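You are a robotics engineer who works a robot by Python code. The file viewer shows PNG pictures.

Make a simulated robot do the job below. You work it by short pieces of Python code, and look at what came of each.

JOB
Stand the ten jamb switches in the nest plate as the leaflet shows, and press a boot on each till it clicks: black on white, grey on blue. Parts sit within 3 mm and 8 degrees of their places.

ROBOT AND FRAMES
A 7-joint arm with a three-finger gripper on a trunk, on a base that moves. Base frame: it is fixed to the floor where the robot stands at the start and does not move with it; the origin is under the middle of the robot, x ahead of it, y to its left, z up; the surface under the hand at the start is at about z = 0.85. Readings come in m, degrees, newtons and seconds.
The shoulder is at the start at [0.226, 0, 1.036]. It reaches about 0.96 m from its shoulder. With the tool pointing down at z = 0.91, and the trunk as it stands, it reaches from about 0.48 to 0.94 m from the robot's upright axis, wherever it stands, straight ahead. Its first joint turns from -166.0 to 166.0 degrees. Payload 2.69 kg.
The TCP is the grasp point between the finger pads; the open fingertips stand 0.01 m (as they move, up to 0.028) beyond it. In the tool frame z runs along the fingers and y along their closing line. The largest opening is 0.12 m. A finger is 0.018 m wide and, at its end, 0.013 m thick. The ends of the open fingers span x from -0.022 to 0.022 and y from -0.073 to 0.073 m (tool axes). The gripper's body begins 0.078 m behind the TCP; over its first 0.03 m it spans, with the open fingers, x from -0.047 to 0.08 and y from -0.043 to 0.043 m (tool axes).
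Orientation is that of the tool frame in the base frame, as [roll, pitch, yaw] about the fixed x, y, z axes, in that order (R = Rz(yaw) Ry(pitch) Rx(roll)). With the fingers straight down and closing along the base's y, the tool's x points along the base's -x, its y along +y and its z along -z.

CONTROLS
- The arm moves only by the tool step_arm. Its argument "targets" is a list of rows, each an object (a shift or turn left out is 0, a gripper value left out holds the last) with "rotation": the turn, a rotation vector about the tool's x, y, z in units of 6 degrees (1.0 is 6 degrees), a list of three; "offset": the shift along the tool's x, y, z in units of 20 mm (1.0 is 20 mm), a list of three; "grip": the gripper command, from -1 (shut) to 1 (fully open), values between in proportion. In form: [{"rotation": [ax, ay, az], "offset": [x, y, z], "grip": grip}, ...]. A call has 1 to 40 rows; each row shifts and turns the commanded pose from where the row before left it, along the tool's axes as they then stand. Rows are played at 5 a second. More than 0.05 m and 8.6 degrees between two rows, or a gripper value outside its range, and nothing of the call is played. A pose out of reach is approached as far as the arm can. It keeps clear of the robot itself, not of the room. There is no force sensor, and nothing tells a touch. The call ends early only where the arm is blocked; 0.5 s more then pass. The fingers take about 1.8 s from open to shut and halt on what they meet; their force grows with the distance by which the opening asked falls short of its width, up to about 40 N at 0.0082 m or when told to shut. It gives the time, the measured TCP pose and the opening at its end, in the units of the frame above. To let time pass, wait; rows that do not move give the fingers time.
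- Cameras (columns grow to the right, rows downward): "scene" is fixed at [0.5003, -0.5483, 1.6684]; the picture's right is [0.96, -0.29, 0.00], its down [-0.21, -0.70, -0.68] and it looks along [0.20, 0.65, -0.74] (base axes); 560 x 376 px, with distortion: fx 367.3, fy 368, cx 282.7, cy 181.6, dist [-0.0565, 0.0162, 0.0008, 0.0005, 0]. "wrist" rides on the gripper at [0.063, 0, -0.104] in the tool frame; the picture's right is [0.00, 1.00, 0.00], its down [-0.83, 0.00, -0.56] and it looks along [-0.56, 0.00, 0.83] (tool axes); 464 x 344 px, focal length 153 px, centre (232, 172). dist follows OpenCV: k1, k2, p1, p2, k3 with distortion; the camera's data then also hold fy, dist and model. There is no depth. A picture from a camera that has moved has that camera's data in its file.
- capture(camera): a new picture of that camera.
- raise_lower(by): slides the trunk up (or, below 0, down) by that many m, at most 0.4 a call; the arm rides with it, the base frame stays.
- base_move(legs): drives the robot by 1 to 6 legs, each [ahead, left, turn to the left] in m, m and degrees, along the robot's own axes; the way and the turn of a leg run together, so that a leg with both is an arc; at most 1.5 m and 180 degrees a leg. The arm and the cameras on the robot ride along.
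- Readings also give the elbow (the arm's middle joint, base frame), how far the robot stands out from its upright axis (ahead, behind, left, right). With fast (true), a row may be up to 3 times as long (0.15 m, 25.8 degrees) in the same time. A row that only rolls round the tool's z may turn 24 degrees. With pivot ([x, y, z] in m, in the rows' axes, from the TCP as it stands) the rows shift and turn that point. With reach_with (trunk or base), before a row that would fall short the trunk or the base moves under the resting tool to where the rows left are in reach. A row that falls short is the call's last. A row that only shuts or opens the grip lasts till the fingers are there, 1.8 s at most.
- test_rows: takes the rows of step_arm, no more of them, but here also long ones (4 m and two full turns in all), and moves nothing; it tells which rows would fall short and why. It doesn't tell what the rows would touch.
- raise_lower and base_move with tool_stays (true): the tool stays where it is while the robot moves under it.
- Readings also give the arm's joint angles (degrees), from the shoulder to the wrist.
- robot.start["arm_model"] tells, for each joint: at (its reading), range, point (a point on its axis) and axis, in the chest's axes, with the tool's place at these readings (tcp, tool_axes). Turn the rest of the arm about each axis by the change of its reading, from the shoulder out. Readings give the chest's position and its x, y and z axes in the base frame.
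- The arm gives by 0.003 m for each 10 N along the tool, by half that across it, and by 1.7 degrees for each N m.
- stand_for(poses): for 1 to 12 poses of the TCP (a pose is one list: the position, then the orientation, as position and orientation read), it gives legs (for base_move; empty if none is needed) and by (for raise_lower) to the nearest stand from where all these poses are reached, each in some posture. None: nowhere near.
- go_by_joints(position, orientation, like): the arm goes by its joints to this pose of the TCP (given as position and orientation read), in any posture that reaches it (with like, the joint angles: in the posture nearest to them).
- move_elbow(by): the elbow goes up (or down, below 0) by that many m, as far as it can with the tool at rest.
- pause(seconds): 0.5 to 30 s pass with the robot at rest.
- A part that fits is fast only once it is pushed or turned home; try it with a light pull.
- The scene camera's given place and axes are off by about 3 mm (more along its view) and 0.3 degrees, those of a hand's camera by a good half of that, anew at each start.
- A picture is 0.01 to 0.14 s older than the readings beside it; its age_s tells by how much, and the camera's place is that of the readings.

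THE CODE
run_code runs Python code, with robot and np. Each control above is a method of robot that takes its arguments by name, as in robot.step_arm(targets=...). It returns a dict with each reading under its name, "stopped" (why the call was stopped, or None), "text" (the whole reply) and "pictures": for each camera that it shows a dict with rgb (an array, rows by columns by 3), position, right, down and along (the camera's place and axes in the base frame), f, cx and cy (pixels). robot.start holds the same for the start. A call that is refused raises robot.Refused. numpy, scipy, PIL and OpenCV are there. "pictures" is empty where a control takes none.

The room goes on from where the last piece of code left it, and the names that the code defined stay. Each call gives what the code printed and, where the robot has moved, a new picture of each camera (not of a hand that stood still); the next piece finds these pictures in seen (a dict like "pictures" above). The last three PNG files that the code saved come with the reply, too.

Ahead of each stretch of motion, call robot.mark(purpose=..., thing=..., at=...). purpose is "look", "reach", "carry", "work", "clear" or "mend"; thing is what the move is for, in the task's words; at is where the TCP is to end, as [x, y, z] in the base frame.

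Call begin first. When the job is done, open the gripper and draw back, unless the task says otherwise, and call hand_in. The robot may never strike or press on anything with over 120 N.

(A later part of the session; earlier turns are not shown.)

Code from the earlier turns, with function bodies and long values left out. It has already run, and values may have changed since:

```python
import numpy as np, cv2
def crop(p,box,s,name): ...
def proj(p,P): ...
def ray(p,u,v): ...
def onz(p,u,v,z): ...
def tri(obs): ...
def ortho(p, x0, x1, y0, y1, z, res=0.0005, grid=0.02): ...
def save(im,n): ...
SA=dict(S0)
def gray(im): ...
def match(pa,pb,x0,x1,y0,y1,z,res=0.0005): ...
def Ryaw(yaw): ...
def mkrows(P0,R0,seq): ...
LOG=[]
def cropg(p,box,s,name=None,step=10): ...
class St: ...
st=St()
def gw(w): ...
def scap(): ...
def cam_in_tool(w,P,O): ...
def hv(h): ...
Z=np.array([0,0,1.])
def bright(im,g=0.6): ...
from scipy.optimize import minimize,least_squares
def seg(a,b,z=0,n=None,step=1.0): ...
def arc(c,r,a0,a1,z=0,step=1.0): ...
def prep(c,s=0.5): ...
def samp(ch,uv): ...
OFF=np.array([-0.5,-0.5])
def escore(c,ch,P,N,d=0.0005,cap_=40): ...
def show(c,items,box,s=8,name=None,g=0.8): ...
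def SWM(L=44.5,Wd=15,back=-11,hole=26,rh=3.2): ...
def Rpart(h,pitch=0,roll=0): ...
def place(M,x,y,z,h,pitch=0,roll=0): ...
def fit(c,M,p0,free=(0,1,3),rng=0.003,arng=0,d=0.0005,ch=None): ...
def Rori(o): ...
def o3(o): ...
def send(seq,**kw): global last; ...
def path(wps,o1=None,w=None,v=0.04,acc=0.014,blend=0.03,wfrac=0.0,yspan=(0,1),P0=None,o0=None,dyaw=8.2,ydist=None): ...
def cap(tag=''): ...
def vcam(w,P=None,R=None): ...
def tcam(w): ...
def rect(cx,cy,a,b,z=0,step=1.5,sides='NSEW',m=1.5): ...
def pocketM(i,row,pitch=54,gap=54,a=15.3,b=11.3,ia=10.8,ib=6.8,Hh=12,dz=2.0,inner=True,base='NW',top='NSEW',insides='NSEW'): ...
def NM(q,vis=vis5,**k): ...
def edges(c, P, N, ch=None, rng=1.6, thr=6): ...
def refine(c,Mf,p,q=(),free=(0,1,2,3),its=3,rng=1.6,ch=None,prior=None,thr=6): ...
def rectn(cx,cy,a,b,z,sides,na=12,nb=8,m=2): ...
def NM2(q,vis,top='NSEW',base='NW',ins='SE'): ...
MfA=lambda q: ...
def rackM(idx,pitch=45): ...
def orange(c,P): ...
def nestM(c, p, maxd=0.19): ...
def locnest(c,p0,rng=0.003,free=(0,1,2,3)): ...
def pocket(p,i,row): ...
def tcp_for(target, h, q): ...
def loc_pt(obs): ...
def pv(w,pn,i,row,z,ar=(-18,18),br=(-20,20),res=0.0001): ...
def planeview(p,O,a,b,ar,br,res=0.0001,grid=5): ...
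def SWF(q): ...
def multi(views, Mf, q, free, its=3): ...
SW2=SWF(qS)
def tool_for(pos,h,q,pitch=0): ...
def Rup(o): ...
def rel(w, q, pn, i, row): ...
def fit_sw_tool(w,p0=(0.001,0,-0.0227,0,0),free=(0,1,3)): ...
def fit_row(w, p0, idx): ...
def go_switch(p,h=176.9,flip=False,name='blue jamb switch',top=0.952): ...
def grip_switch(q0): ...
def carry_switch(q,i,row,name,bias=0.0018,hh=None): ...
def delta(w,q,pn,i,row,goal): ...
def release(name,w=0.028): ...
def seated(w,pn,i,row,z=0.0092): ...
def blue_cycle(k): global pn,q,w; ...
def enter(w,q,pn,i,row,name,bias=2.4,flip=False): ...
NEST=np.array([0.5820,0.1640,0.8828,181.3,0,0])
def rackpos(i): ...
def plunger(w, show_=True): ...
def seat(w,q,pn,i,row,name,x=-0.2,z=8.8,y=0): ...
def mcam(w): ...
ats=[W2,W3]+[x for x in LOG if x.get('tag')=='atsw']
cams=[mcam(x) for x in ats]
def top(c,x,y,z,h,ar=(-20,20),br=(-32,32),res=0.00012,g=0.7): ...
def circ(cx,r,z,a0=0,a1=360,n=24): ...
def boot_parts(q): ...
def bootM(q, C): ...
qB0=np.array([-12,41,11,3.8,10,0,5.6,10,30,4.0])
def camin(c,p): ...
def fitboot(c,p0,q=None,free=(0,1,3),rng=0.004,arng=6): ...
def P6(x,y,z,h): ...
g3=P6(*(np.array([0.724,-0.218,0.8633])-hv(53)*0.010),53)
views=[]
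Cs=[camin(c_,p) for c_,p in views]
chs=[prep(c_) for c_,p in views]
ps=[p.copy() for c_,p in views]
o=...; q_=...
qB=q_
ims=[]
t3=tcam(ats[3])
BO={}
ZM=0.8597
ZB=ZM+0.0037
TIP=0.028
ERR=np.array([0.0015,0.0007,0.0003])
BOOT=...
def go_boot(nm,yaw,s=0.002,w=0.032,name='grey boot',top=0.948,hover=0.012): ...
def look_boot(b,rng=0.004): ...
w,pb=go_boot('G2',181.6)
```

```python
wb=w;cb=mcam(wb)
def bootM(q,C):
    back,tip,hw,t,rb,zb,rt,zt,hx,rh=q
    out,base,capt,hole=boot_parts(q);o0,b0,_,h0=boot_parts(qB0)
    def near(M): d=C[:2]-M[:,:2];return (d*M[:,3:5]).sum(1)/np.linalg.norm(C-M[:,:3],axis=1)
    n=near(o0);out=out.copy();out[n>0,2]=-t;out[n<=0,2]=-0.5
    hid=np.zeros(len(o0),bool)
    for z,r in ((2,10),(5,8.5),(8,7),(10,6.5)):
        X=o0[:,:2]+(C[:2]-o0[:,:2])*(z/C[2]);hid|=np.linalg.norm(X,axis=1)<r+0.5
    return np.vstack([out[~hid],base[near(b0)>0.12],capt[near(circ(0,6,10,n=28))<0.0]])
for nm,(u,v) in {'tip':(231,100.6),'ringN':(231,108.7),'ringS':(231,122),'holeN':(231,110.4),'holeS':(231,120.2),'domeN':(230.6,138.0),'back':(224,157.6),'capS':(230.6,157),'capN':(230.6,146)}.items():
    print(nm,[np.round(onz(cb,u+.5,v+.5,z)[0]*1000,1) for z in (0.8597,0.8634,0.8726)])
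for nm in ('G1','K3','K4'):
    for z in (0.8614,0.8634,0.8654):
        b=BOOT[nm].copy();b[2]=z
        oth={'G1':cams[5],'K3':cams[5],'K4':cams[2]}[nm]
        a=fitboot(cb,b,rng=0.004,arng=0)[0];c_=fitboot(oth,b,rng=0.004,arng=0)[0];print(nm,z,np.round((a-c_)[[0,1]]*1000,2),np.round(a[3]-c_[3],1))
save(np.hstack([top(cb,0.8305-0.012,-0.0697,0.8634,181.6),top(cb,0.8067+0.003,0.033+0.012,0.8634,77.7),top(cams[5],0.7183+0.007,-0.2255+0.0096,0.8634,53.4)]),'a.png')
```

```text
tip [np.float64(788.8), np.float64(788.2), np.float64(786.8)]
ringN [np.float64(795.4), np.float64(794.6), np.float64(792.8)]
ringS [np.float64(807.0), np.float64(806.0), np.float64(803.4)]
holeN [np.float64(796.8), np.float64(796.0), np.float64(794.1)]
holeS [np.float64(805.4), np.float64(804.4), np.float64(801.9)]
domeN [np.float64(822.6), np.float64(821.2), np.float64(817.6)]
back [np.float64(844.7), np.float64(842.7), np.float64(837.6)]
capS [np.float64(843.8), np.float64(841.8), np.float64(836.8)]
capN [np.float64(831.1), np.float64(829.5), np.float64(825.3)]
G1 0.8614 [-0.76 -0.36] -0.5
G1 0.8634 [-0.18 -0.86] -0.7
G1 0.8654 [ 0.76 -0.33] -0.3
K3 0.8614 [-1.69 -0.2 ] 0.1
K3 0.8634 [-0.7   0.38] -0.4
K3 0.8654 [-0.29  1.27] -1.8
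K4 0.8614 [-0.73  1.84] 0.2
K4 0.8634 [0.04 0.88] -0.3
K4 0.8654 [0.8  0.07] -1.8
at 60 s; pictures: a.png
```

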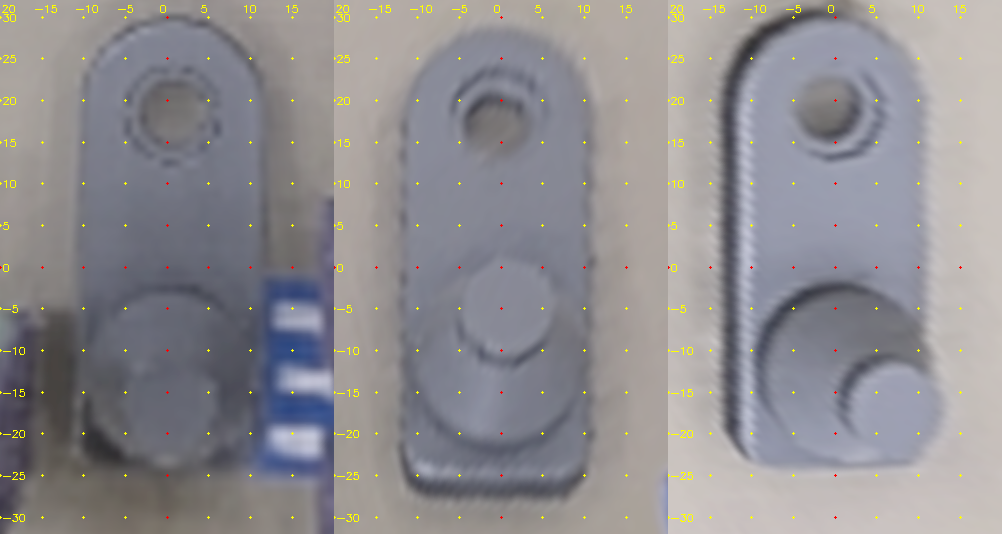

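```python
qB=np.array([-11.8,42.1,11.2,3.8,10.0,0.2,5.3,9.3,30.6,4.2])
_bM=bootM
def bootM(q,C):
    M=_bM(q,C)
    if np.hypot(C[0]-30,C[1])<0.6*C[2]: M=np.vstack([M,circ(q[8],q[9],-0.8,n=26)])
    return M
def down_boot(w,p,s=0.002,name='grey boot',flip=False,dy=0,press=0.0006):
    yaw=st.o[0]+((p[3]+180*flip-st.o[0]+180)%360-180)
    G=p[:3]+hv(p[3])*s+hv(p[3]+90)*dy+[0,0,TIP-0.0037-press];d=G-st.P
    robot.mark(purpose='reach',thing=name,at=G.tolist())
    n=max(2,int(np.ceil(-d[2]/0.005)))
    send([(st.P+d*[1,1,0.25],(yaw,0),None)]+[(st.P+d*[1,1,0.25+0.75*(k+1)/n],(yaw,0),None) for k in range(n)])
def inhand_boot(w,q0,free=(0,1,3),rng=0.002):
    c=tcam(w);q,M,s=fitboot(c,q0,free=free,rng=rng,arng=0);print('in hand',np.round(q*[1000,1000,1000,1,1,1],2),s);return q,M
w,pb=look_boot(pb,0.002)
down_boot(w,pb)
w1,pb1=look_boot(pb,0.002)
q0=np.r_[Rup(st.o).inv().apply(pb1[:3]-st.P),0,0,0]
ims=[show(tcam(w1),[],(190,90,275,185),9)]
if abs(q0[1])<0.003:
    send([(st.P,st.o,0.0125)]);w2=cap('gripboot');qb,M=inhand_boot(w2,q0*[1,0,1,1,1,1]);ims.append(show(tcam(w2),[(M,qb)],(190,90,275,185),9))
save(np.hstack(ims),'a.png')
```

```text
boot [  0.8292  -0.0712   0.8637 182.5241   0.       0.    ] (np.float64(0.3343389847345156), np.float64(0.8235294117647058)) free z [  0.8284  -0.0709   0.8656 182.951    0.       0.    ] in tool [ -2.22   0.76 -35.73]
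t 61.0 cmd [ 0.8272 -0.0712  0.8874] [182.5   0.    0. ] err mm [1.9 0.7 0.1] deg [-0.    0.1  -0.12] w 0.0319 j [61.0, 95.5, -83.6, 80.0, -85.7, 97.2, -162.8] 
boot [  0.8287  -0.0711   0.8635 181.3649   0.       0.    ] (np.float64(0.31410021478105654), np.float64(0.9111111111111111)) free z [  0.8283  -0.0714   0.8654 180.7646   0.       0.    ] in tool [ -1.48  -0.06 -23.87]
t 62.0 cmd [ 0.8272 -0.0712  0.8874] [182.5   0.    0. ] err mm [1.8 0.6 0.1] deg [-0.    0.1  -0.12] w 0.0232 j [61.0, 95.5, -83.6, 80.0, -85.7, 97.2, -162.8] 
in hand [ -1.53   0.05 -23.87  -0.2    0.     0.  ] (np.float64(0.24937307639132225), np.float64(0.7794117647058824))
at 62 s; pictures: scene, wrist, a.png
```

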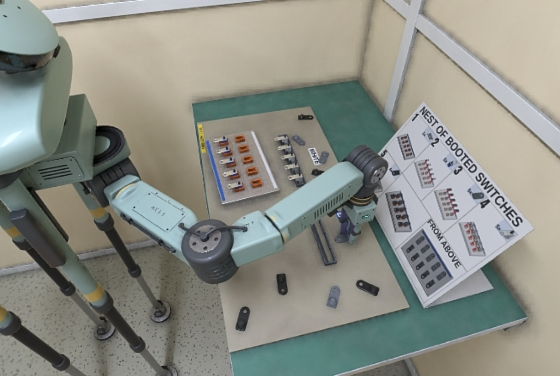

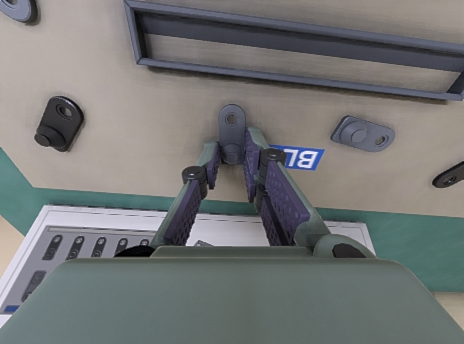

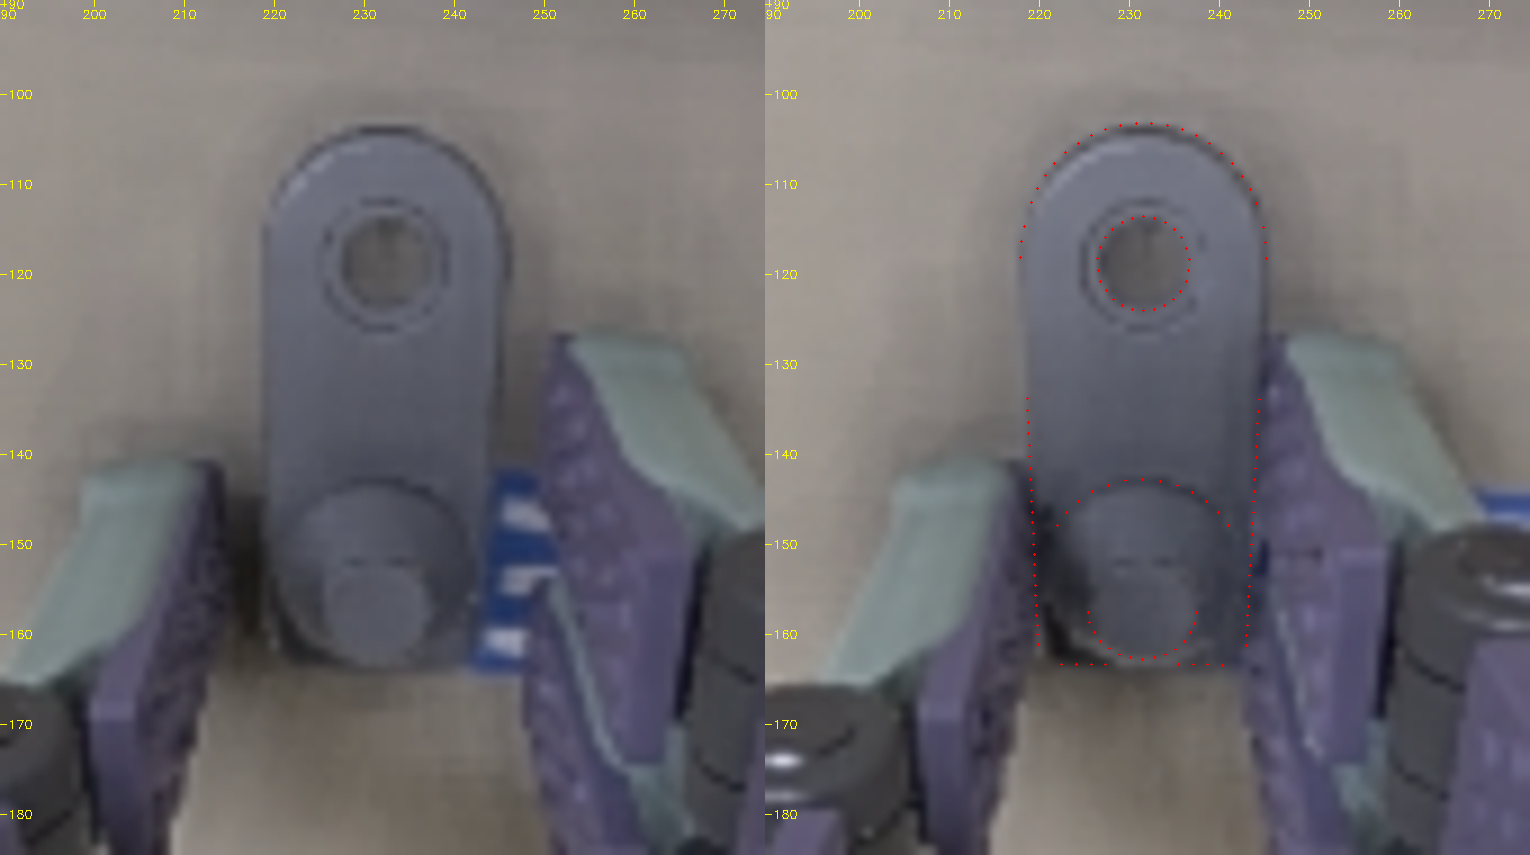

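```python
def nestof(w):
    if 'pn' not in w:
        p0=NEST.copy();p0[2]=0.8826-(w['mP'][2]-w['cmdP'][2]);w['pn']=locnest(vcam(w),p0,0.003)[0]
    return w['pn']
def sw_multi(ws,i,row,x0=(0,0,9.2,0,0,0),free=(0,1,2,3,4,5)):
    x=np.array(x0,float);cs=[vcam(w) for w in ws];chs=[prep(c) for c in cs];pns=[nestof(w) for w in ws];fr=list(free)
    def pose(x,pn): h=pn[3]+180*row;return np.r_[pocket(pn,i,row)+Rpart(h).apply(x[:3]/1000),h+x[3],x[4],x[5]]
    best=max([(sum(escore(c,ch,*place(SW2,*pose(x+d,pn))) for c,ch,pn in zip(cs,chs,pns)),tuple(x+d)) for d in [np.array([dx,dy,0,0,dx*3.0,0]) for dx in (-0.5,0,0.5,1,1.5,2) for dy in (-0.5,0,0.5)]]);x=np.array(best[1])
    for it in range(3):
        E=[edges(c,*place(SW2,*pose(x,pn)),ch=ch,rng=1.1,thr=4) for c,ch,pn in zip(cs,chs,pns)]
        def res(d):
            xx=x.copy();xx[fr]+=d
            return np.concatenate([(((proj(c,place(SW2,*pose(xx,pn))[0])+OFF-e)*n).sum(1))[ok] for c,pn,(e,n,ok) in zip(cs,pns,E)]+[0.05*d])
        o=least_squares(res,np.zeros(len(fr)),loss='cauchy',f_scale=0.25);x[fr]+=o.x
    return np.round(x,2)
for k,x in enumerate(LOG): print(k,x.get('tag'),np.round(x.get('cmdP',[0]),3),end=' | ')
print()
nv=[(k,x) for k,x in enumerate(LOG) if x.get('tag') in ('mend5','hover','enter','seat','rel')]
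STANCE={}
for i in range(5):
    y=0.165+0.0525*i
    ws=[x for k,x in nv if (y+0.03<x['cmdP'][1]<y+0.18) or (abs(x['cmdP'][1]-y)<0.01 and x['tag'] in('rel','mend5'))]
    STANCE[(i,0)]=sw_multi(ws,i,0,free=(0,1,2,3,4) if len(ws)>1 else (0,1,3));print(i,len(ws),STANCE[(i,0)])
```

```text
0 None [0] | 1 hoverB1 [0.757 0.07  0.93 ] | 2 hoverB1 [0.755 0.067 0.928] | 3 atB1 [0.756 0.072 0.902] | 4 gripB1 [0.756 0.072 0.902] | 5 hoverP1 [0.585 0.173 0.93 ] | 6 rimP1 [0.584 0.165 0.928] | 7 inP1 [0.583 0.166 0.914] | 8 mendP1 [0.582 0.166 0.929] | 9 x [0.582 0.166 0.929] | 10 mend2 [0.587 0.166 0.923] | 11 mend3 [0.585 0.166 0.917] | 12 mend4 [0.587 0.166 0.914] | 13 mend5 [0.587 0.166 0.914] | 14 atsw [0.756 0.027 0.902] | 15 grip [0.756 0.027 0.902] | 16 hover [0.581 0.218 0.929] | 17 enter [0.579 0.218 0.919] | 18 seat [0.582 0.217 0.913] | 19 rel [0.582 0.217 0.913] | 20 atsw [ 0.753 -0.018  0.902] | 21 grip [ 0.753 -0.018  0.902] | 22 hover [0.579 0.27  0.928] | 23 enter [0.579 0.27  0.919] | 24 seat [0.579 0.27  0.913] | 25 atsw [ 0.751 -0.063  0.902] | 26 grip [ 0.751 -0.063  0.902] | 27 hover [0.576 0.323 0.93 ] | 28 enter [0.573 0.321 0.922] | 29 seat [0.577 0.32  0.915] | 30 atsw [ 0.748 -0.109  0.902] | 31 grip [ 0.748 -0.109  0.902] | 32 hover [0.574 0.374 0.929] | 33 enter [0.574 0.374 0.922] | 34 enter [0.575 0.373 0.919] | 35 seat [0.577 0.372 0.913] | 36 rel [0.577 0.372 0.913] | 37 boot [ 0.827 -0.07   0.899] | 38 boot [ 0.827 -0.07   0.899] | 39 boot [ 0.827 -0.071  0.887] | 40 gripboot [ 0.827 -0.071  0.887] | 
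0 11 [-0.28  0.05  8.84  1.18 -0.69  0.  ]
1 12 [1.22 0.27 8.83 0.2  4.08 0.  ]
2 8 [ 0.67 -0.56  9.63 -0.29 -0.69  0.  ]
3 5 [1.43 0.33 9.19 0.22 4.71 0.  ]
4 1 [-0.24  0.59  9.2  -0.84 -1.5   0.  ]
at 62 s; pictures: none, as the robot has not moved
```

```python
BX=-3.5
def carry_boot(qb,i,row,name,hh=None,top=0.948):
    h=NEST[3]-180*row if hh is None else hh
    sx=STANCE.get((i,row),np.zeros(6))
    T,o=tool_for(pocket(NEST,i,row)+hv(h)*BX/1000+[0,0,0.0255],h+0.5*sx[3],qb)
    robot.mark(purpose='carry',thing=name,at=T.tolist())
    send(path([[st.P[0],st.P[1],top],[T[0],T[1],top+0.004],T],o,blend=[0.022,0.012],ydist=(0.035,0.02)))
    return look_nest(qb,i,row,'bhover')
def look_nest(qb,i,row,tag,p0=None):
    w=cap(tag)
    p0=NEST.copy() if p0 is None else p0.copy();p0[2]=0.8826-(w['mP'][2]-w['cmdP'][2]);p0[:2]=np.array([0.5838,0.1658])-(w['mP'][:2]-w['cmdP'][:2])
    pn,M,s=locnest(vcam(w),p0,0.003);w['pn']=pn;w['M']=M
    q2,Mb=inhand_boot(w,qb,rng=0.0015);w['qb']=q2
    print('nest',np.round(pn,4),s,len(M),'rel',rel(w,qb,pn,i,row));return w
def boot_to(w,qb,i,row,z,name,purpose='carry',x=None,y=None,step=0.004):
    sx=STANCE.get((i,row),np.zeros(6))
    d,e=delta(w,qb,w['pn'],i,row,(BX if x is None else x,0.6*sx[1] if y is None else y,z));T=st.P+d;o=st.o-[e[2]-0.5*sx[3],0,0]
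    robot.mark(purpose=purpose,thing=name,at=T.tolist())
    n=max(1,int(np.ceil(abs(d[2])/step)))
    send([(st.P+d*[1,1,0.15],o,None)]+[(st.P+d*[1,1,0.15+0.85*(k+1)/n],o,None) for k in range(n)])
NEST=np.array([0.5825,0.1650,0.8826,181.3,0,0])
wh=carry_boot(qb,0,0,'grey boot')
r_=rel(wh,qb,wh['pn'],0,0)[0];assert abs(r_[0]-BX)<4 and abs(r_[1])<4 and abs(wh['qb'][0]-qb[0])<0.001
boot_to(wh,qb,0,0,15.8,'grey boot')
wl=look_nest(qb,0,0,'blow')
save(np.hstack([bright(cropg(x,(200,90,265,190),9),0.8) for x in (wh,wl)]),'a.png')
```

```text
t 65.0 cmd [0.5845 0.1651 0.932 ] [182.1   0.    0. ] err mm [-0.3  1.   0. ] deg [-0.    0.1   0.31] w 0.0232 j [67.5, 105.4, -70.9, 135.9, -65.7, 91.6, -111.0] 
in hand [ -1.77  -0.25 -23.87   0.31   0.     0.  ] (np.float64(0.3185313018745272), np.float64(0.8507462686567164))
nest [  0.5841   0.1657   0.882  181.1177   0.       0.    ] (np.float64(0.10153471729198991), np.float64(0.8839285714285714)) 336 rel (array([-1.87,  0.62, 26.08]), array([0.  , 0.  , 0.77]))
t 66.1 cmd [0.5861 0.1657 0.9217] [181.9   0.    0. ] err mm [1.3 0.8 0.9] deg [-0.01  0.2  -0.11] w 0.0232 j [67.1, 104.9, -72.7, 136.2, -67.3, 90.8, -110.3] 
in hand [ -1.75  -0.17 -23.87   0.28   0.     0.  ] (np.float64(0.3700199764366213), np.float64(0.8656716417910447))
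nest [  0.5831   0.1656   0.8824 181.2984   0.       0.    ] (np.float64(0.10527849699302336), np.float64(0.8892215568862275)) 334 rel (array([-4.55, -0.02, 15.46]), array([0.  , 0.  , 0.41]))
at 66 s; pictures: scene, wrist, a.png
```

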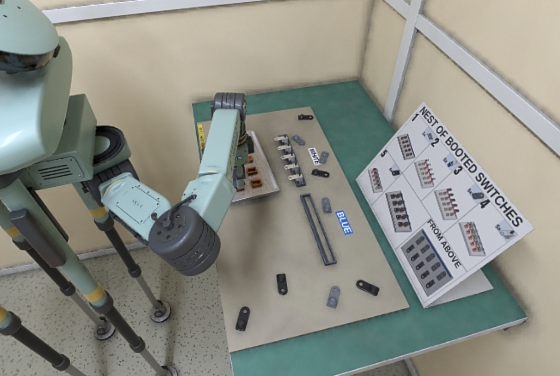

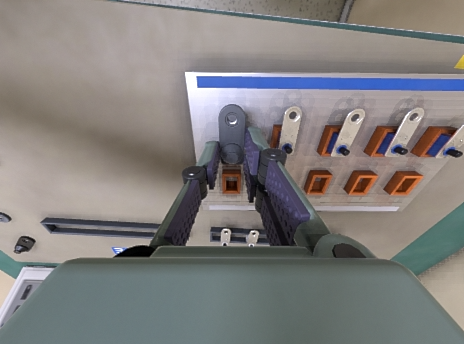

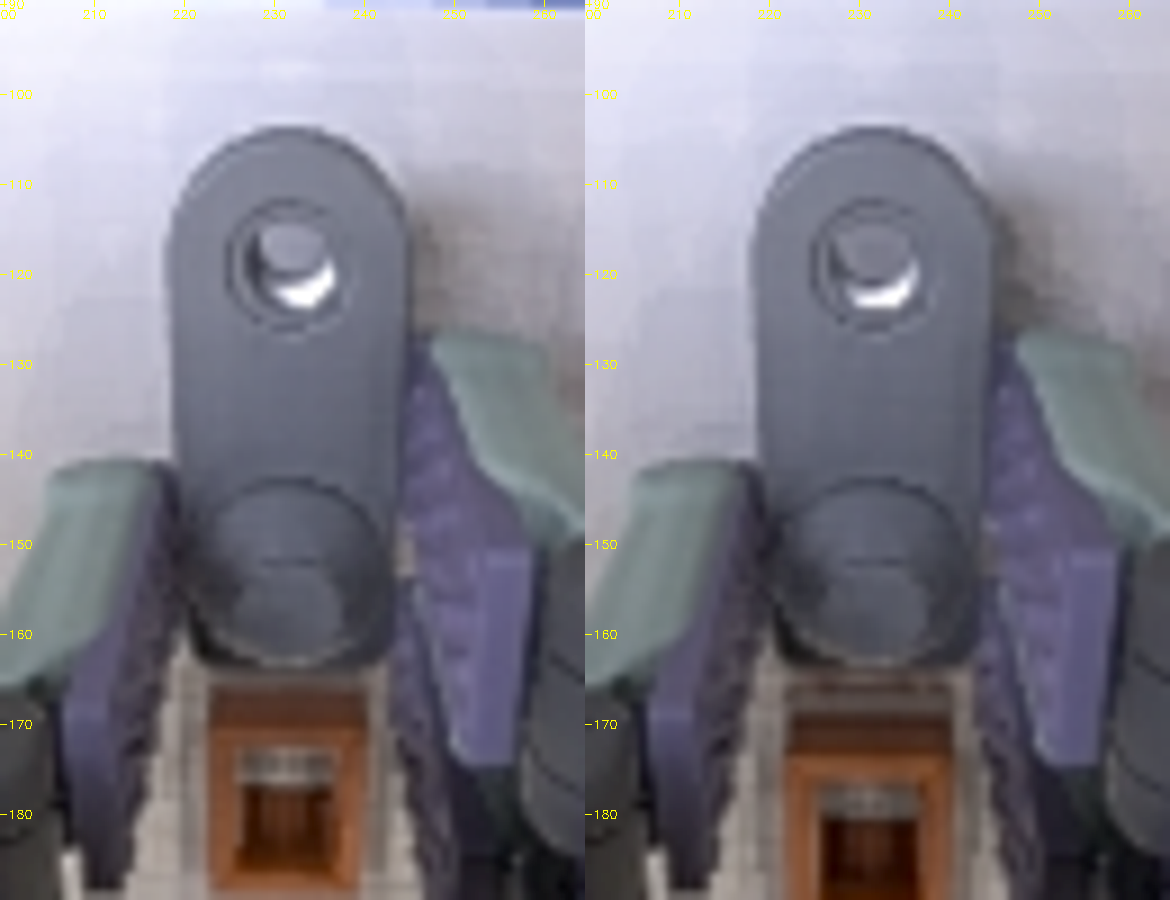

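```python
boot_to(wl,qb,0,0,9.3,'grey boot',step=0.003)
wc=look_nest(qb,0,0,'bcontact')
save(np.hstack([bright(cropg(x,(200,90,265,190),9),0.8) for x in (wl,wc)]),'a.png')
```

```text
t 67.2 cmd [0.585  0.1656 0.9155] [182.1   0.    0. ] err mm [-0.4 -0.2  3.6] deg [ 0.09  0.3  -0.29] w 0.0232 j [67.2, 104.6, -73.1, 136.5, -67.6, 90.6, -110.2] 
in hand [ -1.7   -0.26 -23.87   0.4    0.     0.  ] (np.float64(0.3872735123078355), np.float64(0.8296296296296296))
nest [  0.5841   0.1655   0.8788 181.5576   0.       0.    ] (np.float64(0.10377251647876137), np.float64(0.9077380952380952)) 336 rel (array([-2.44, -0.1 , 12.87]), array([0.  , 0.  , 0.33]))
at 67 s; pictures: scene, wrist, a.png
```

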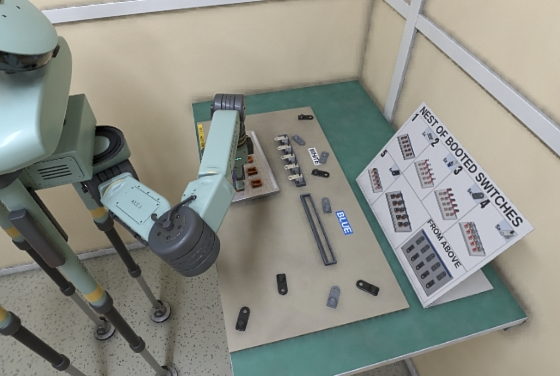

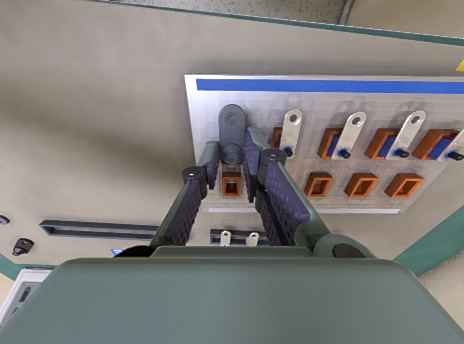

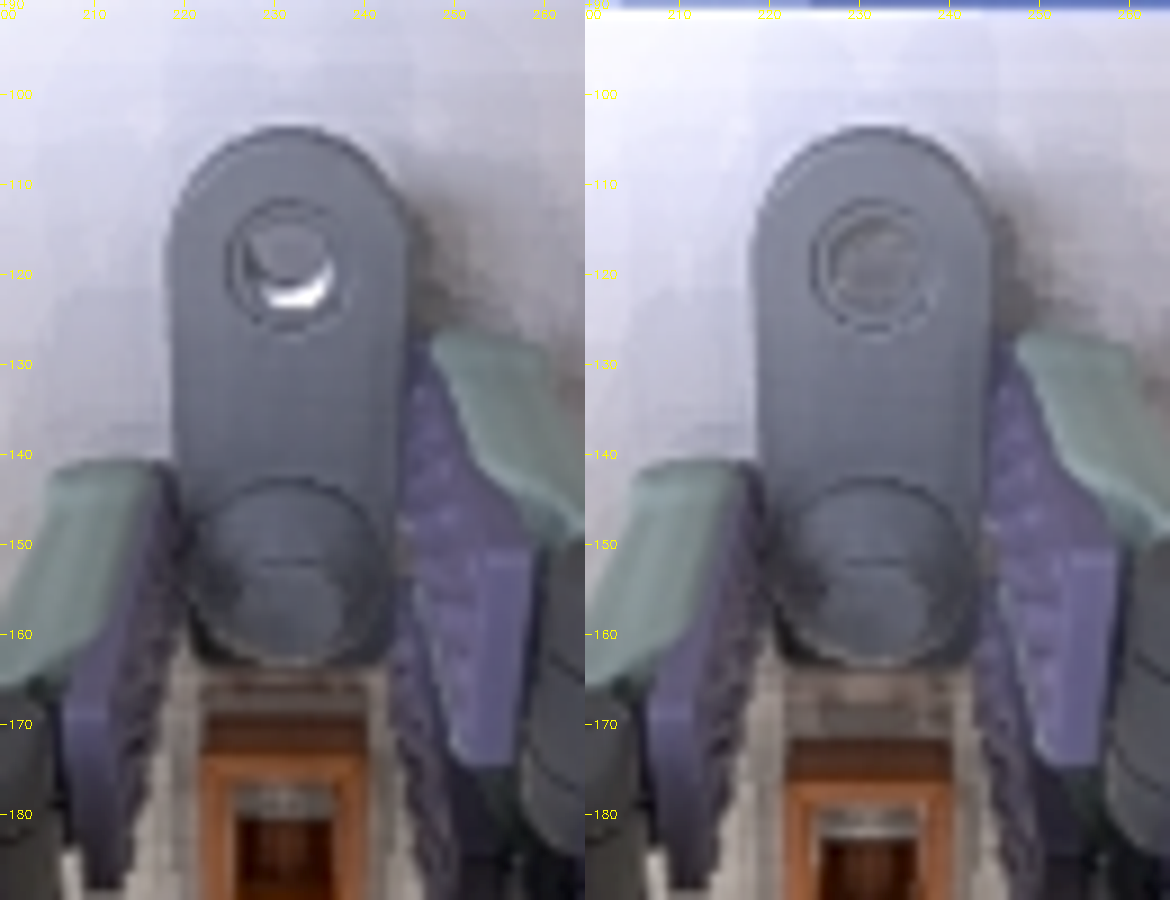

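```python
T=st.P+[-0.0004,0,-0.004]
robot.mark(purpose='work',thing='grey boot',at=T.tolist())
send([(st.P+(T-st.P)*0.5,st.o,None),(T,st.o,None)])
wp=look_nest(qb,0,0,'bpress')
print(inhand_boot(wp,qb,free=(0,1,2,3,4),rng=0)[0],inhand_boot(wc,qb,free=(0,1,2,3,4),rng=0)[0])
save(np.hstack([bright(cropg(x,(200,90,265,190),9),0.8) for x in (wc,wp)]),'a.png')
```

```text
t 67.7 cmd [0.5846 0.1656 0.9115] [182.1   0.    0. ] err mm [-0.  -0.   7.4] deg [-0.01  0.2  -0.29] w 0.0232 j [67.1, 104.6, -73.3, 136.5, -67.7, 90.5, -110.2] 
in hand [ -1.68  -0.15 -23.87   0.18   0.     0.  ] (np.float64(0.2961289954219418), np.float64(0.8296296296296296))
nest [  0.5835   0.1654   0.8751 181.5226   0.       0.    ] (np.float64(0.10182587608984442), np.float64(0.8658536585365854)) 328 rel (array([-2.67, -0.12, 12.59]), array([0.  , 0.  , 0.37]))
in hand [ -1.7   -0.16 -23.72   0.19   1.05   0.  ] (np.float64(0.24092689036405554), np.float64(0.8208955223880597))
in hand [ -1.79  -0.27 -25.83   0.45  -3.11   0.  ] (np.float64(0.16472518661151364), np.float64(0.7761194029850746))
[-0.00169996 -0.00016322 -0.02371657  0.1859401   1.05036758  0.        ] [-0.00179318 -0.00026607 -0.02582559  0.44635933 -3.11474997  0.        ]
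at 68 s; pictures: scene, wrist, a.png
```

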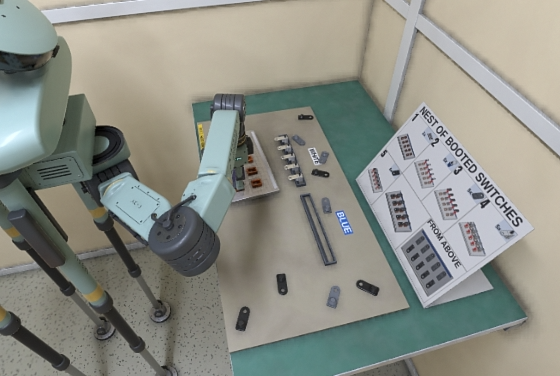

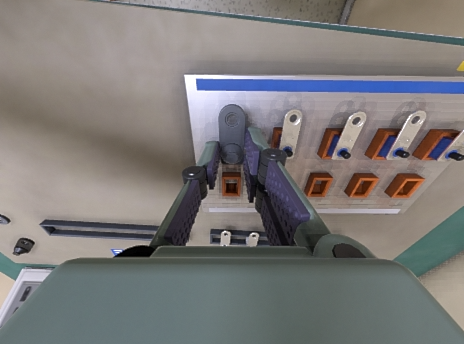

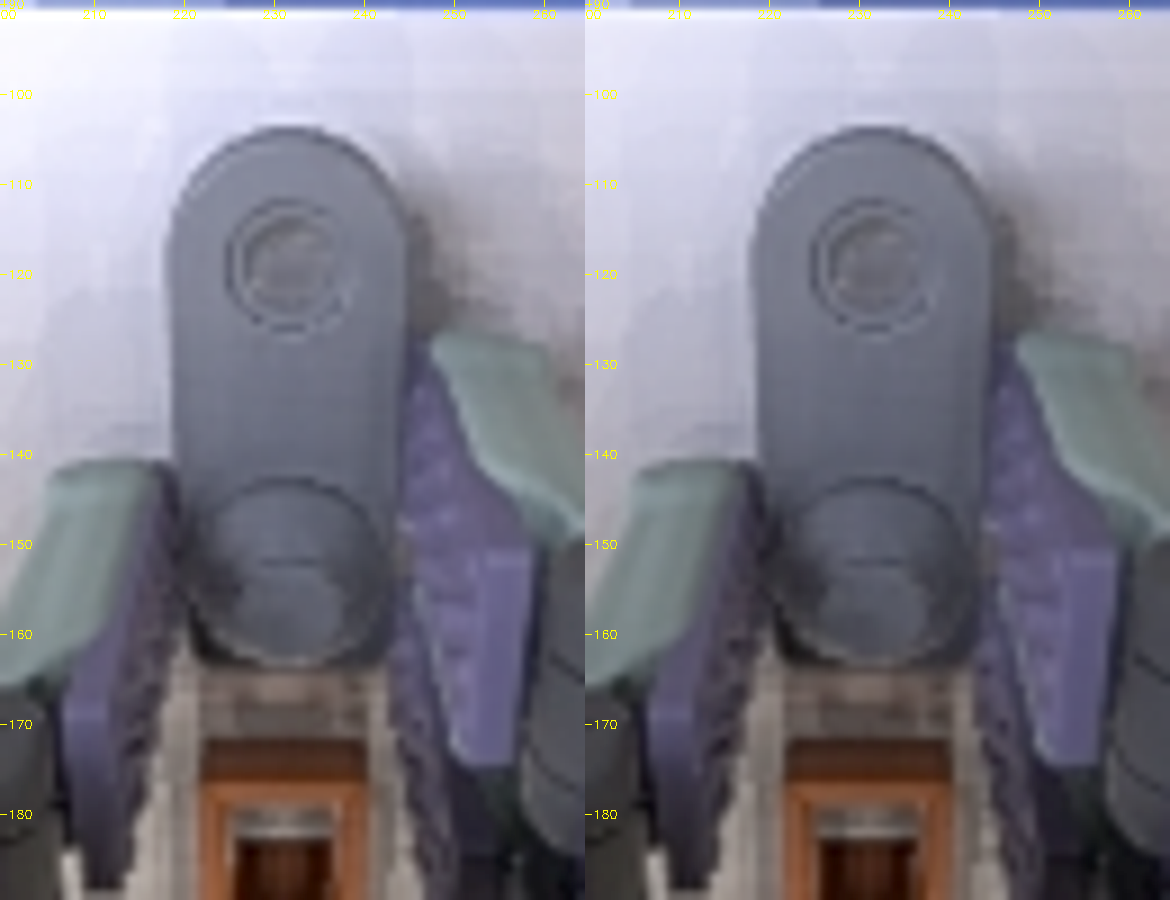

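```python
T=st.P+[0.0004,0,0.0075+0.0035]
robot.mark(purpose='work',thing='grey boot',at=T.tolist())
send([(st.P+(T-st.P)*f,st.o,None) for f in (0.45,0.8,1)])
wu=look_nest(qb,0,0,'bpull')
save(np.hstack([bright(cropg(x,(205,95,260,185),9),0.8) for x in (wl,wp,wu)]),'a.png')
Su=scap();u,v=proj(Su,pocket(NEST,0,0));cropg(Su,(u-30,v-40,u+40,v+20),14,'b.png')
```

```text
t 68.6 cmd [0.585  0.1656 0.9225] [182.1   0.    0. ] err mm [-0.3  1.7  0.2] deg [-0.11  0.3  -0.29] w 0.0232 j [67.0, 104.9, -72.6, 136.2, -67.0, 91.0, -110.1] 
in hand [ -1.68  -0.22 -23.87   0.34   0.     0.  ] (np.float64(0.38557930334330165), np.float64(0.8148148148148148))
nest [  0.5841   0.1651   0.8834 181.5685   0.       0.    ] (np.float64(0.19232426826742136), np.float64(0.8670694864048338)) 331 rel (array([-2.48, -0.46, 15.22]), array([0.  , 0.  , 0.32]))
at 69 s; pictures: scene, wrist, a.png, b.png
```

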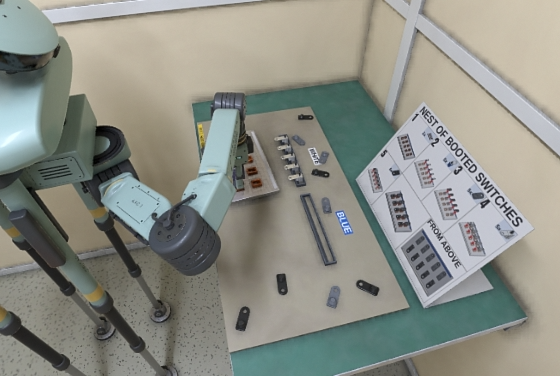

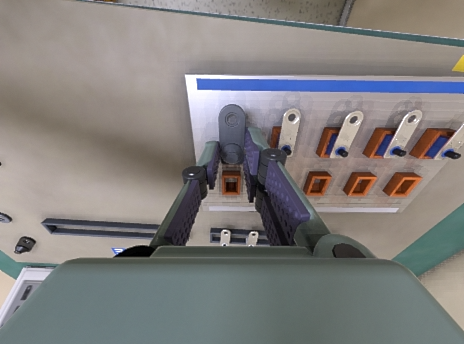

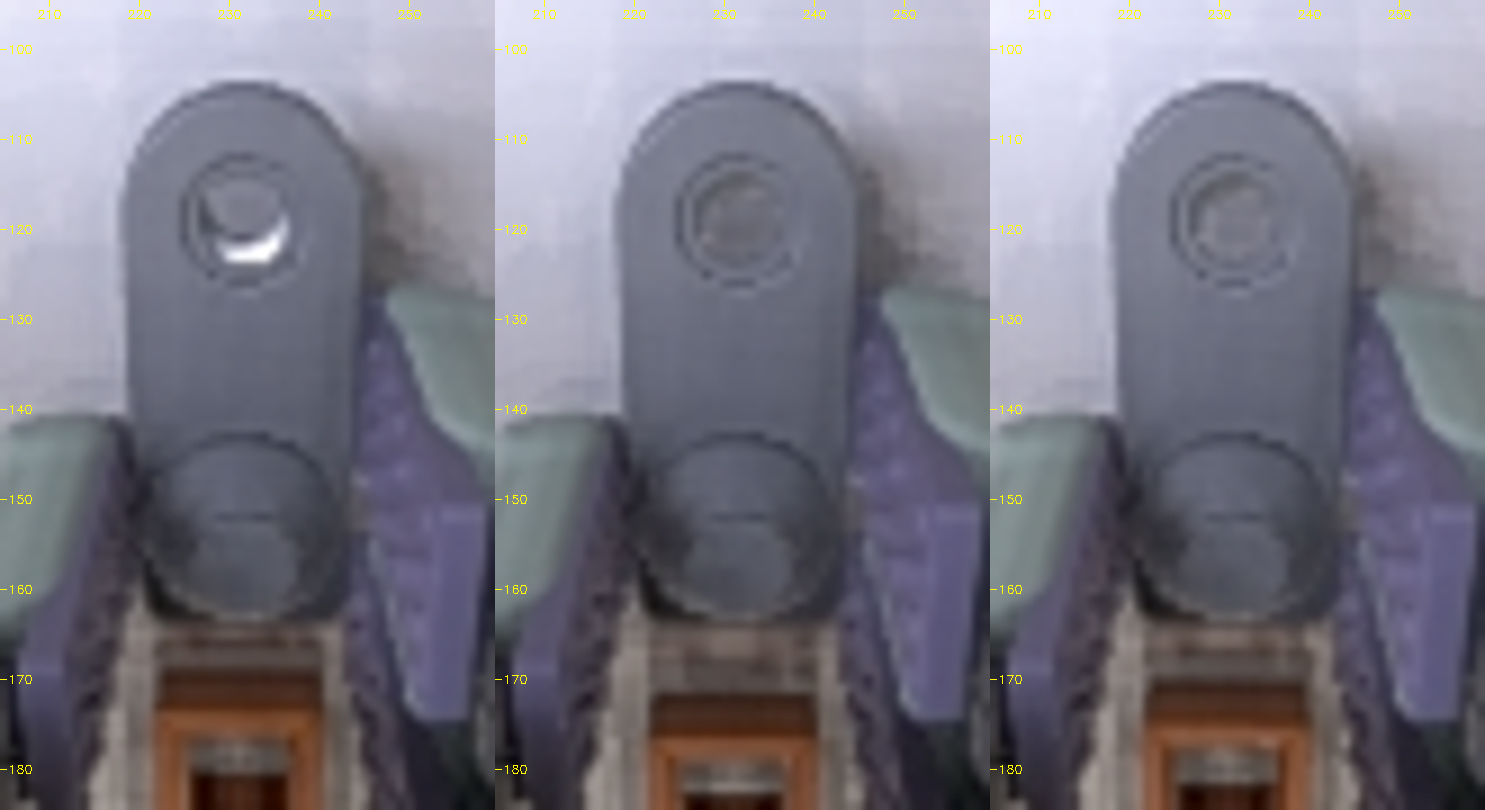

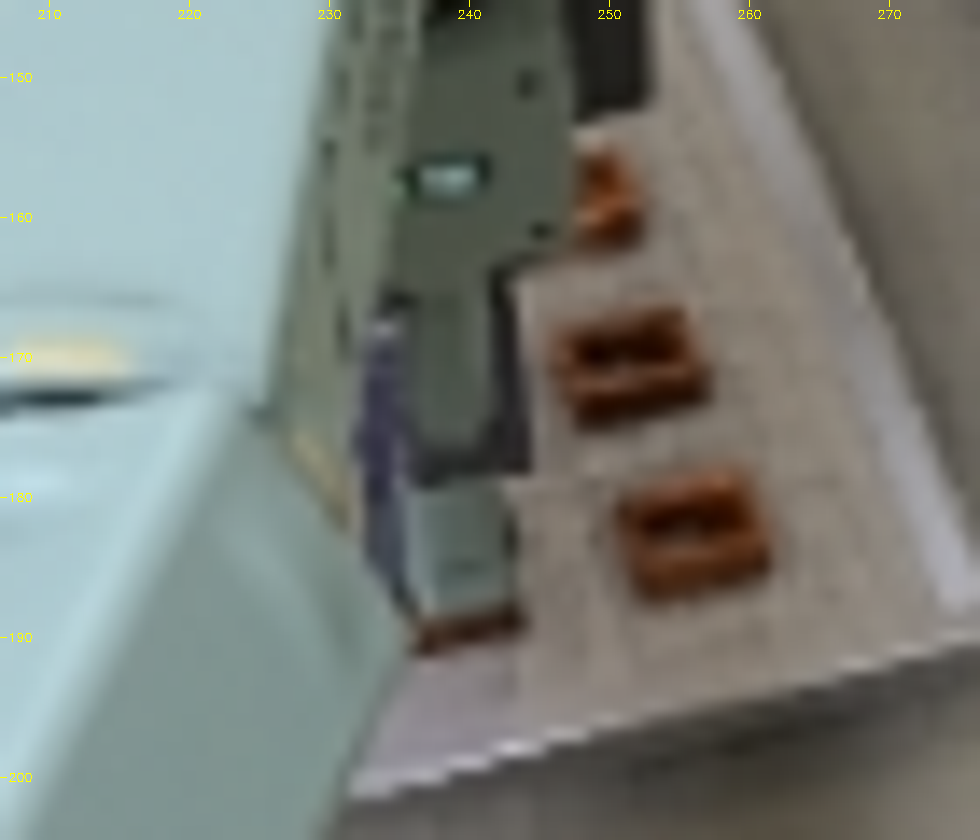

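```python
def holeview(ws,name=None,box=(222,109,242,129)):
    ims=[]
    for x in ws:
        a=x['rgb'][box[1]:box[3],box[0]:box[2]].astype(float);ref=np.median(a.reshape(-1,3),0)
        a=np.clip(128+(a/ref-1)*600,0,255).astype(np.uint8);ims.append(cv2.resize(a,None,fx=18,fy=18,interpolation=cv2.INTER_CUBIC))
    im=np.hstack(ims)
    if name: save(im,name)
    return im
def hq():
    a=np.mean([robot.capture(camera='wrist')['pictures']['wrist']['rgb'].astype(float) for i in range(10)],0);return {'rgb':a}
holeview([wl,wc,wp,wu],'a.png')
for x in (wc,wp,wu): print(np.round(x['rgb'][110:127,230:234].astype(float).mean((1,2))).astype(int))
```

```text
[122 121  97 114  93  90 106 107 108 103  97  97 103  95  97 110  89]
[110 108  86 103  84  81  95  93  94  90  85  85  90  84  88  99  80]
[115 114  90 109  88  84  99 104 105 107 103 103 110 102  92 104  84]
at 69 s; pictures: a.png
```

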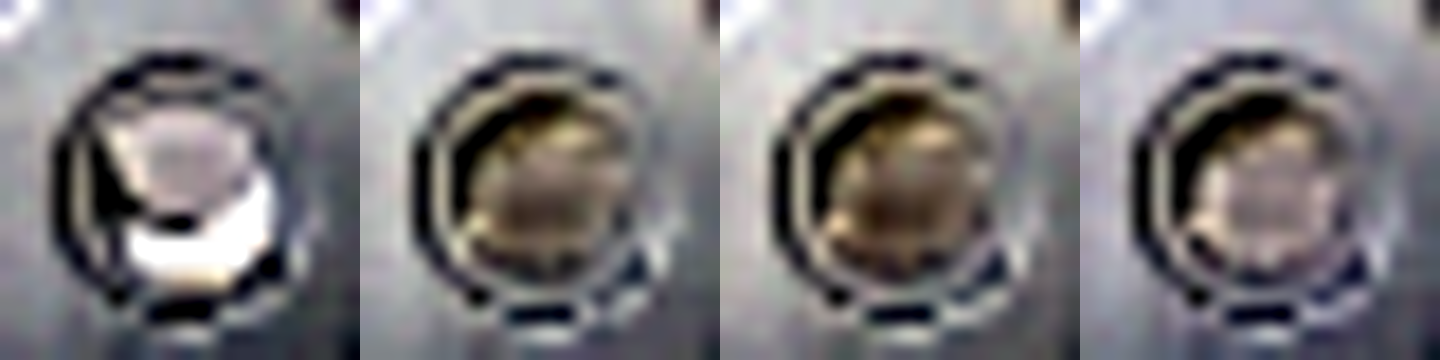

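```python
BX=-2.5
def set_release(w,qb,i,row,name,wopen=0.032):
    d,e=delta(w,qb,w['pn'],i,row,(BX,0,12.0));T=st.P+d*[0,0,1]
    robot.mark(purpose='carry',thing=name,at=T.tolist());send([(T,st.o,None)])
    robot.mark(purpose='clear',thing=name,at=T.tolist());send([(T,st.o,wopen)])
set_release(wu,qb,0,0,'grey boot',0.0295)
def booted(w,i,row,free=(0,1,3),z=0.0127):
    pn=nestof(w);h=pn[3]+180*row;c=vcam(w)
    p,M,s=fitboot(c,[*(pocket(pn,i,row)+hv(h)*BX/1000+[0,0,z]),h],free=free,rng=0.0015,arng=3)
    print('booted',i,row,np.round(Rpart(h).inv().apply(p[:3]-pocket(pn,i,row))*1000,2),np.round(p[3:]-[h,0,0],1),s);return M,p
wr=cap('brel');it=booted(wr,0,0);show(vcam(wr),[it],(195,90,270,185),9,'b.png')
w,pb=go_boot('G1',77.7,s=0.004,w=0.0295,hover=0.014)
cropg(w,(130,60,330,220),6,'c.png')
```

```text
t 69.1 cmd [0.585  0.1656 0.9193] [182.1   0.    0. ] err mm [0.7 2.  1.7] deg [-0.12  0.5  -0.29] w 0.0232 j [66.9, 104.8, -73.0, 136.1, -67.2, 90.9, -110.2] 
t 69.7 cmd [0.585  0.1656 0.9193] [182.1   0.    0. ] err mm [2.5 2.  0.7] deg [-0.3   0.09 -0.29] w 0.0292 j [66.7, 104.9, -73.2, 136.1, -67.7, 90.8, -110.1] 
booted 0 0 [-0.13 -0.34 12.7 ] [0.5 0.  0. ] (np.float64(0.3470792572544984), np.float64(0.8161764705882353))
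t 73.4 cmd [0.8061 0.0362 0.9014] [77.7  0.   0. ] err mm [ 1.4 -0.7  2.2] deg [-0.08  0.12 -0.  ] w 0.0292 j [58.2, 108.1, -92.4, 92.2, -72.0, 87.2, -44.5] 
boot [ 0.8061  0.0319  0.8625 77.1584  0.      0.    ] (np.float64(0.2663121104577443), np.float64(0.8897058823529411)) free z [ 0.8061  0.0317  0.8619 77.1705  0.      0.    ] in tool [ -4.23  -0.95 -38.87]
at 73 s; pictures: scene, wrist, b.png, a.png, c.png
```

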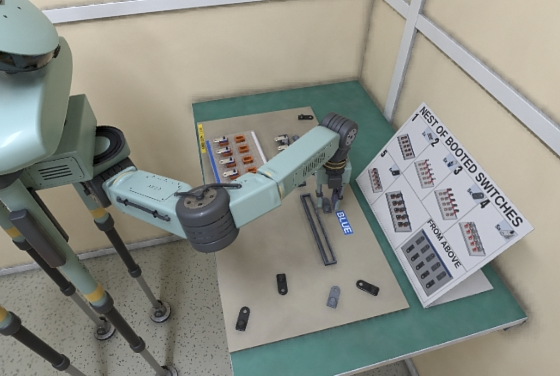

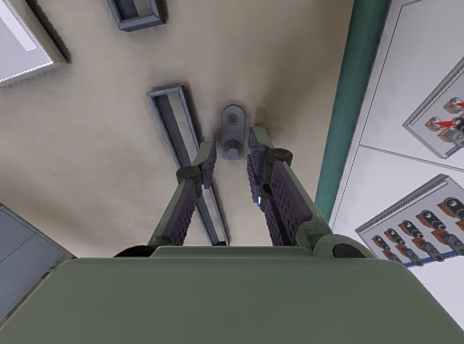

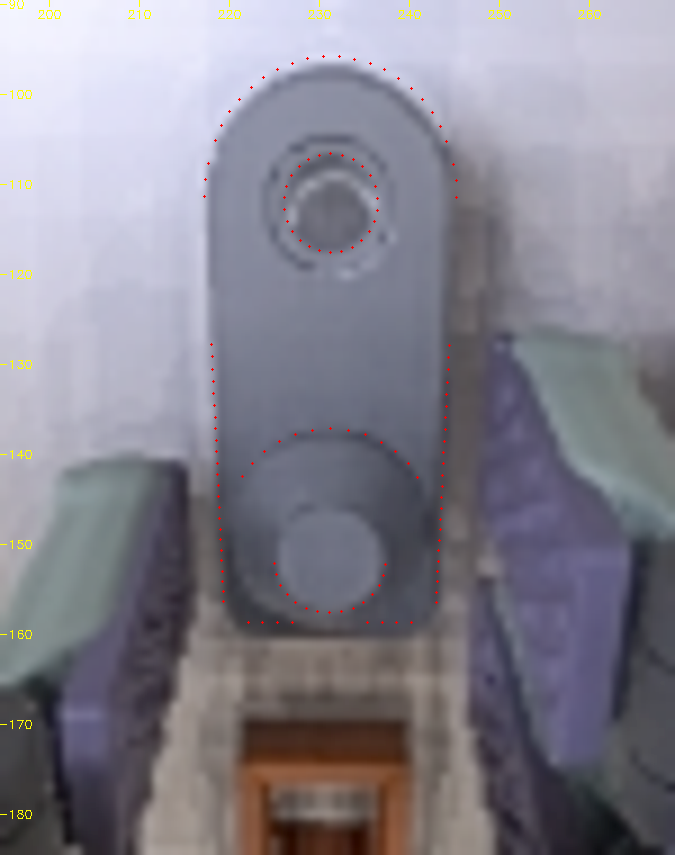

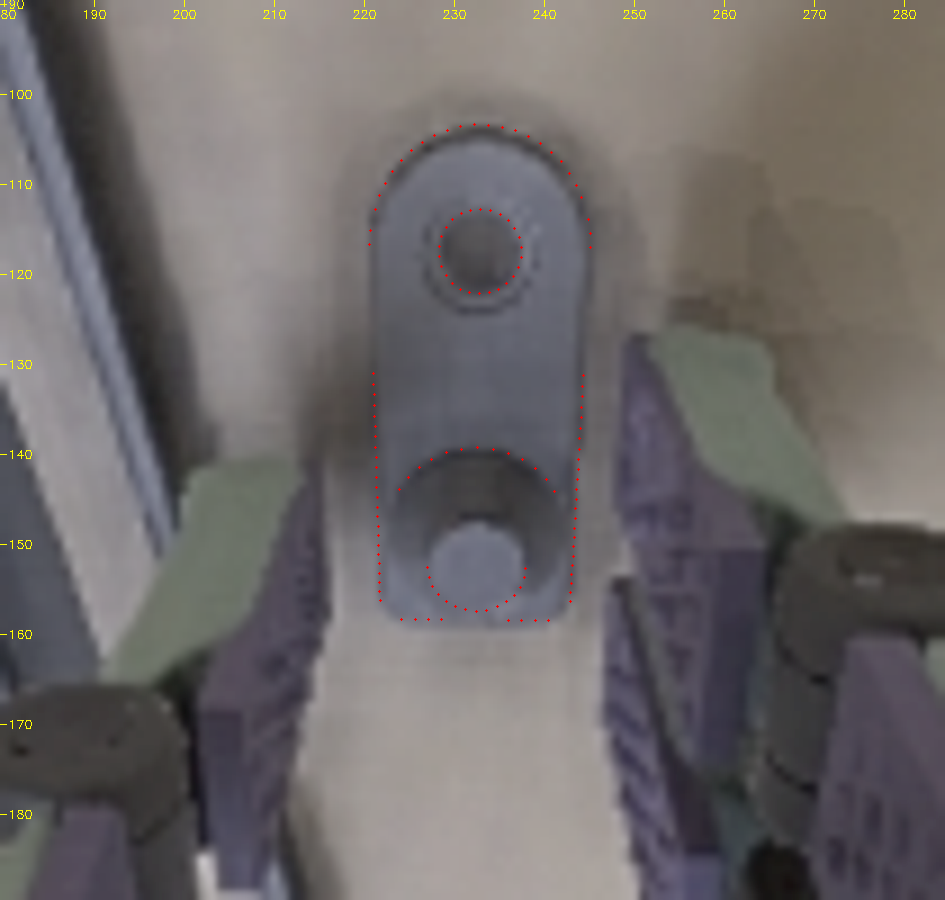

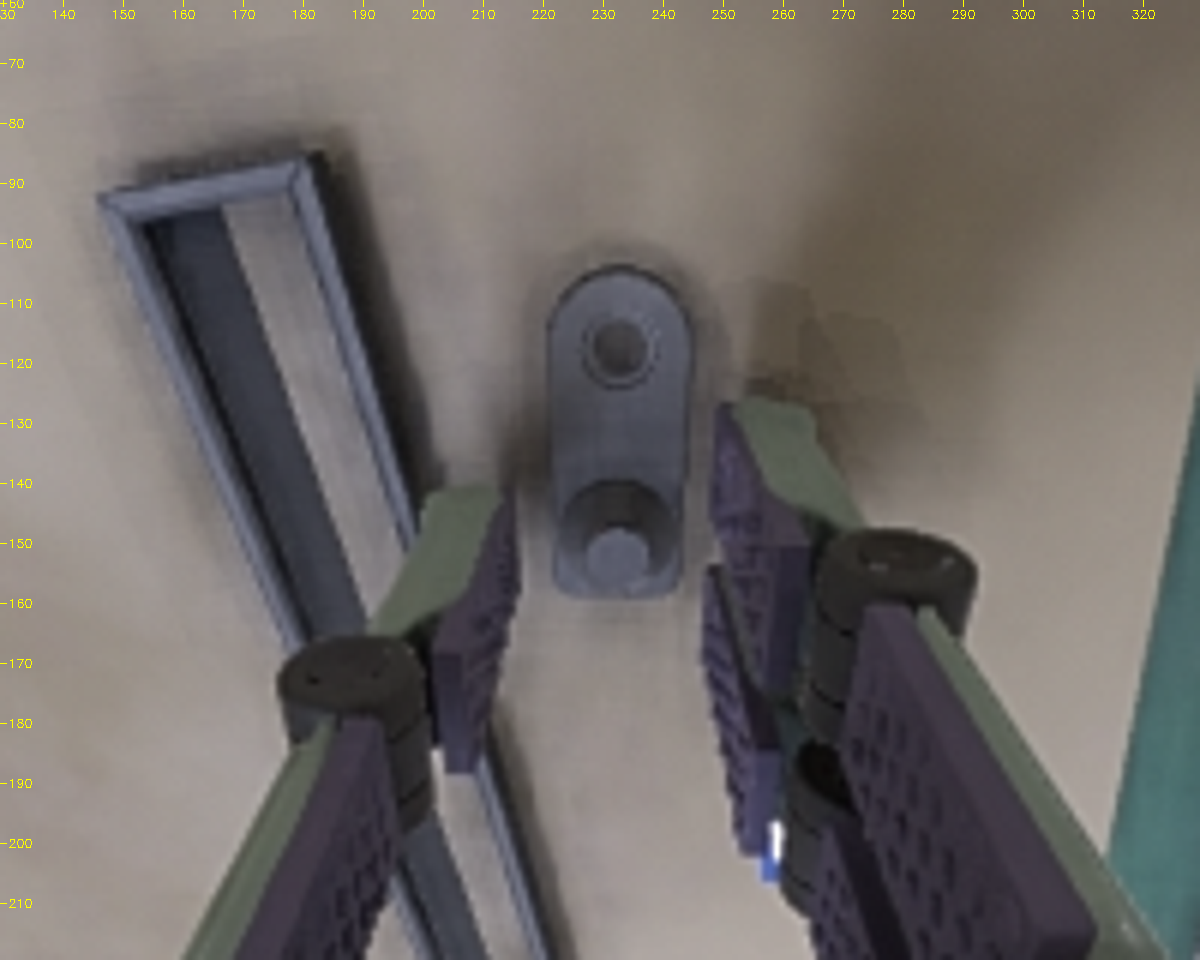

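```python
c=vcam(w)
def rail_gap(w,pts,G,yaw,wd,zr=0.0085,zm=None):
    c=vcam(w);A,B=[onz(c,u+.5,v+.5,zm+zr) for u,v in pts];n=np.cross(B-A,Z);n/=np.linalg.norm(n);n*=np.sign(n@(G-A))
    return [round(1000*float(n@(G+hv(yaw)*x+hv(yaw+90)*(wd/2+0.0135)-A)),1) for x in (-0.009,0.009)]
G=pb[:3]+hv(pb[3])*0.004
print(rail_gap(w,[(184,97),(219.5,207)],G,pb[3],0.0292,zm=pb[2]-0.0037),rail_gap(w,[(187,107),(197.5,142)],G,pb[3],0.0292,zm=pb[2]-0.0037))
def pick_boot(w,pb,s,name='grey boot',flip=False,dy=0):
    down_boot(w,pb,s,name,flip,dy)
    w1,pb1=look_boot(pb,0.002)
    q0=np.r_[Rup(st.o).inv().apply(pb1[:3]-st.P),180*flip,0,0]
    ims=[show(tcam(w1),[],(190,90,275,200),8)]
    assert abs(q0[1])<0.003 and -0.026<q0[2]<-0.0225,q0
    send([(st.P,st.o,0.0125)]);w2=cap('gripboot');qb,M=inhand_boot(w2,q0*[1,0,1,1,1,1]);ims.append(show(tcam(w2),[(M,qb)],(190,90,275,200),8))
    save(np.hstack(ims),'a.png');assert 0.020<last['width']<0.0245
    return qb
```

```text
[2.0, 5.4] [3.4, 6.3]
at 73 s; pictures: none, as the robot has not moved
```

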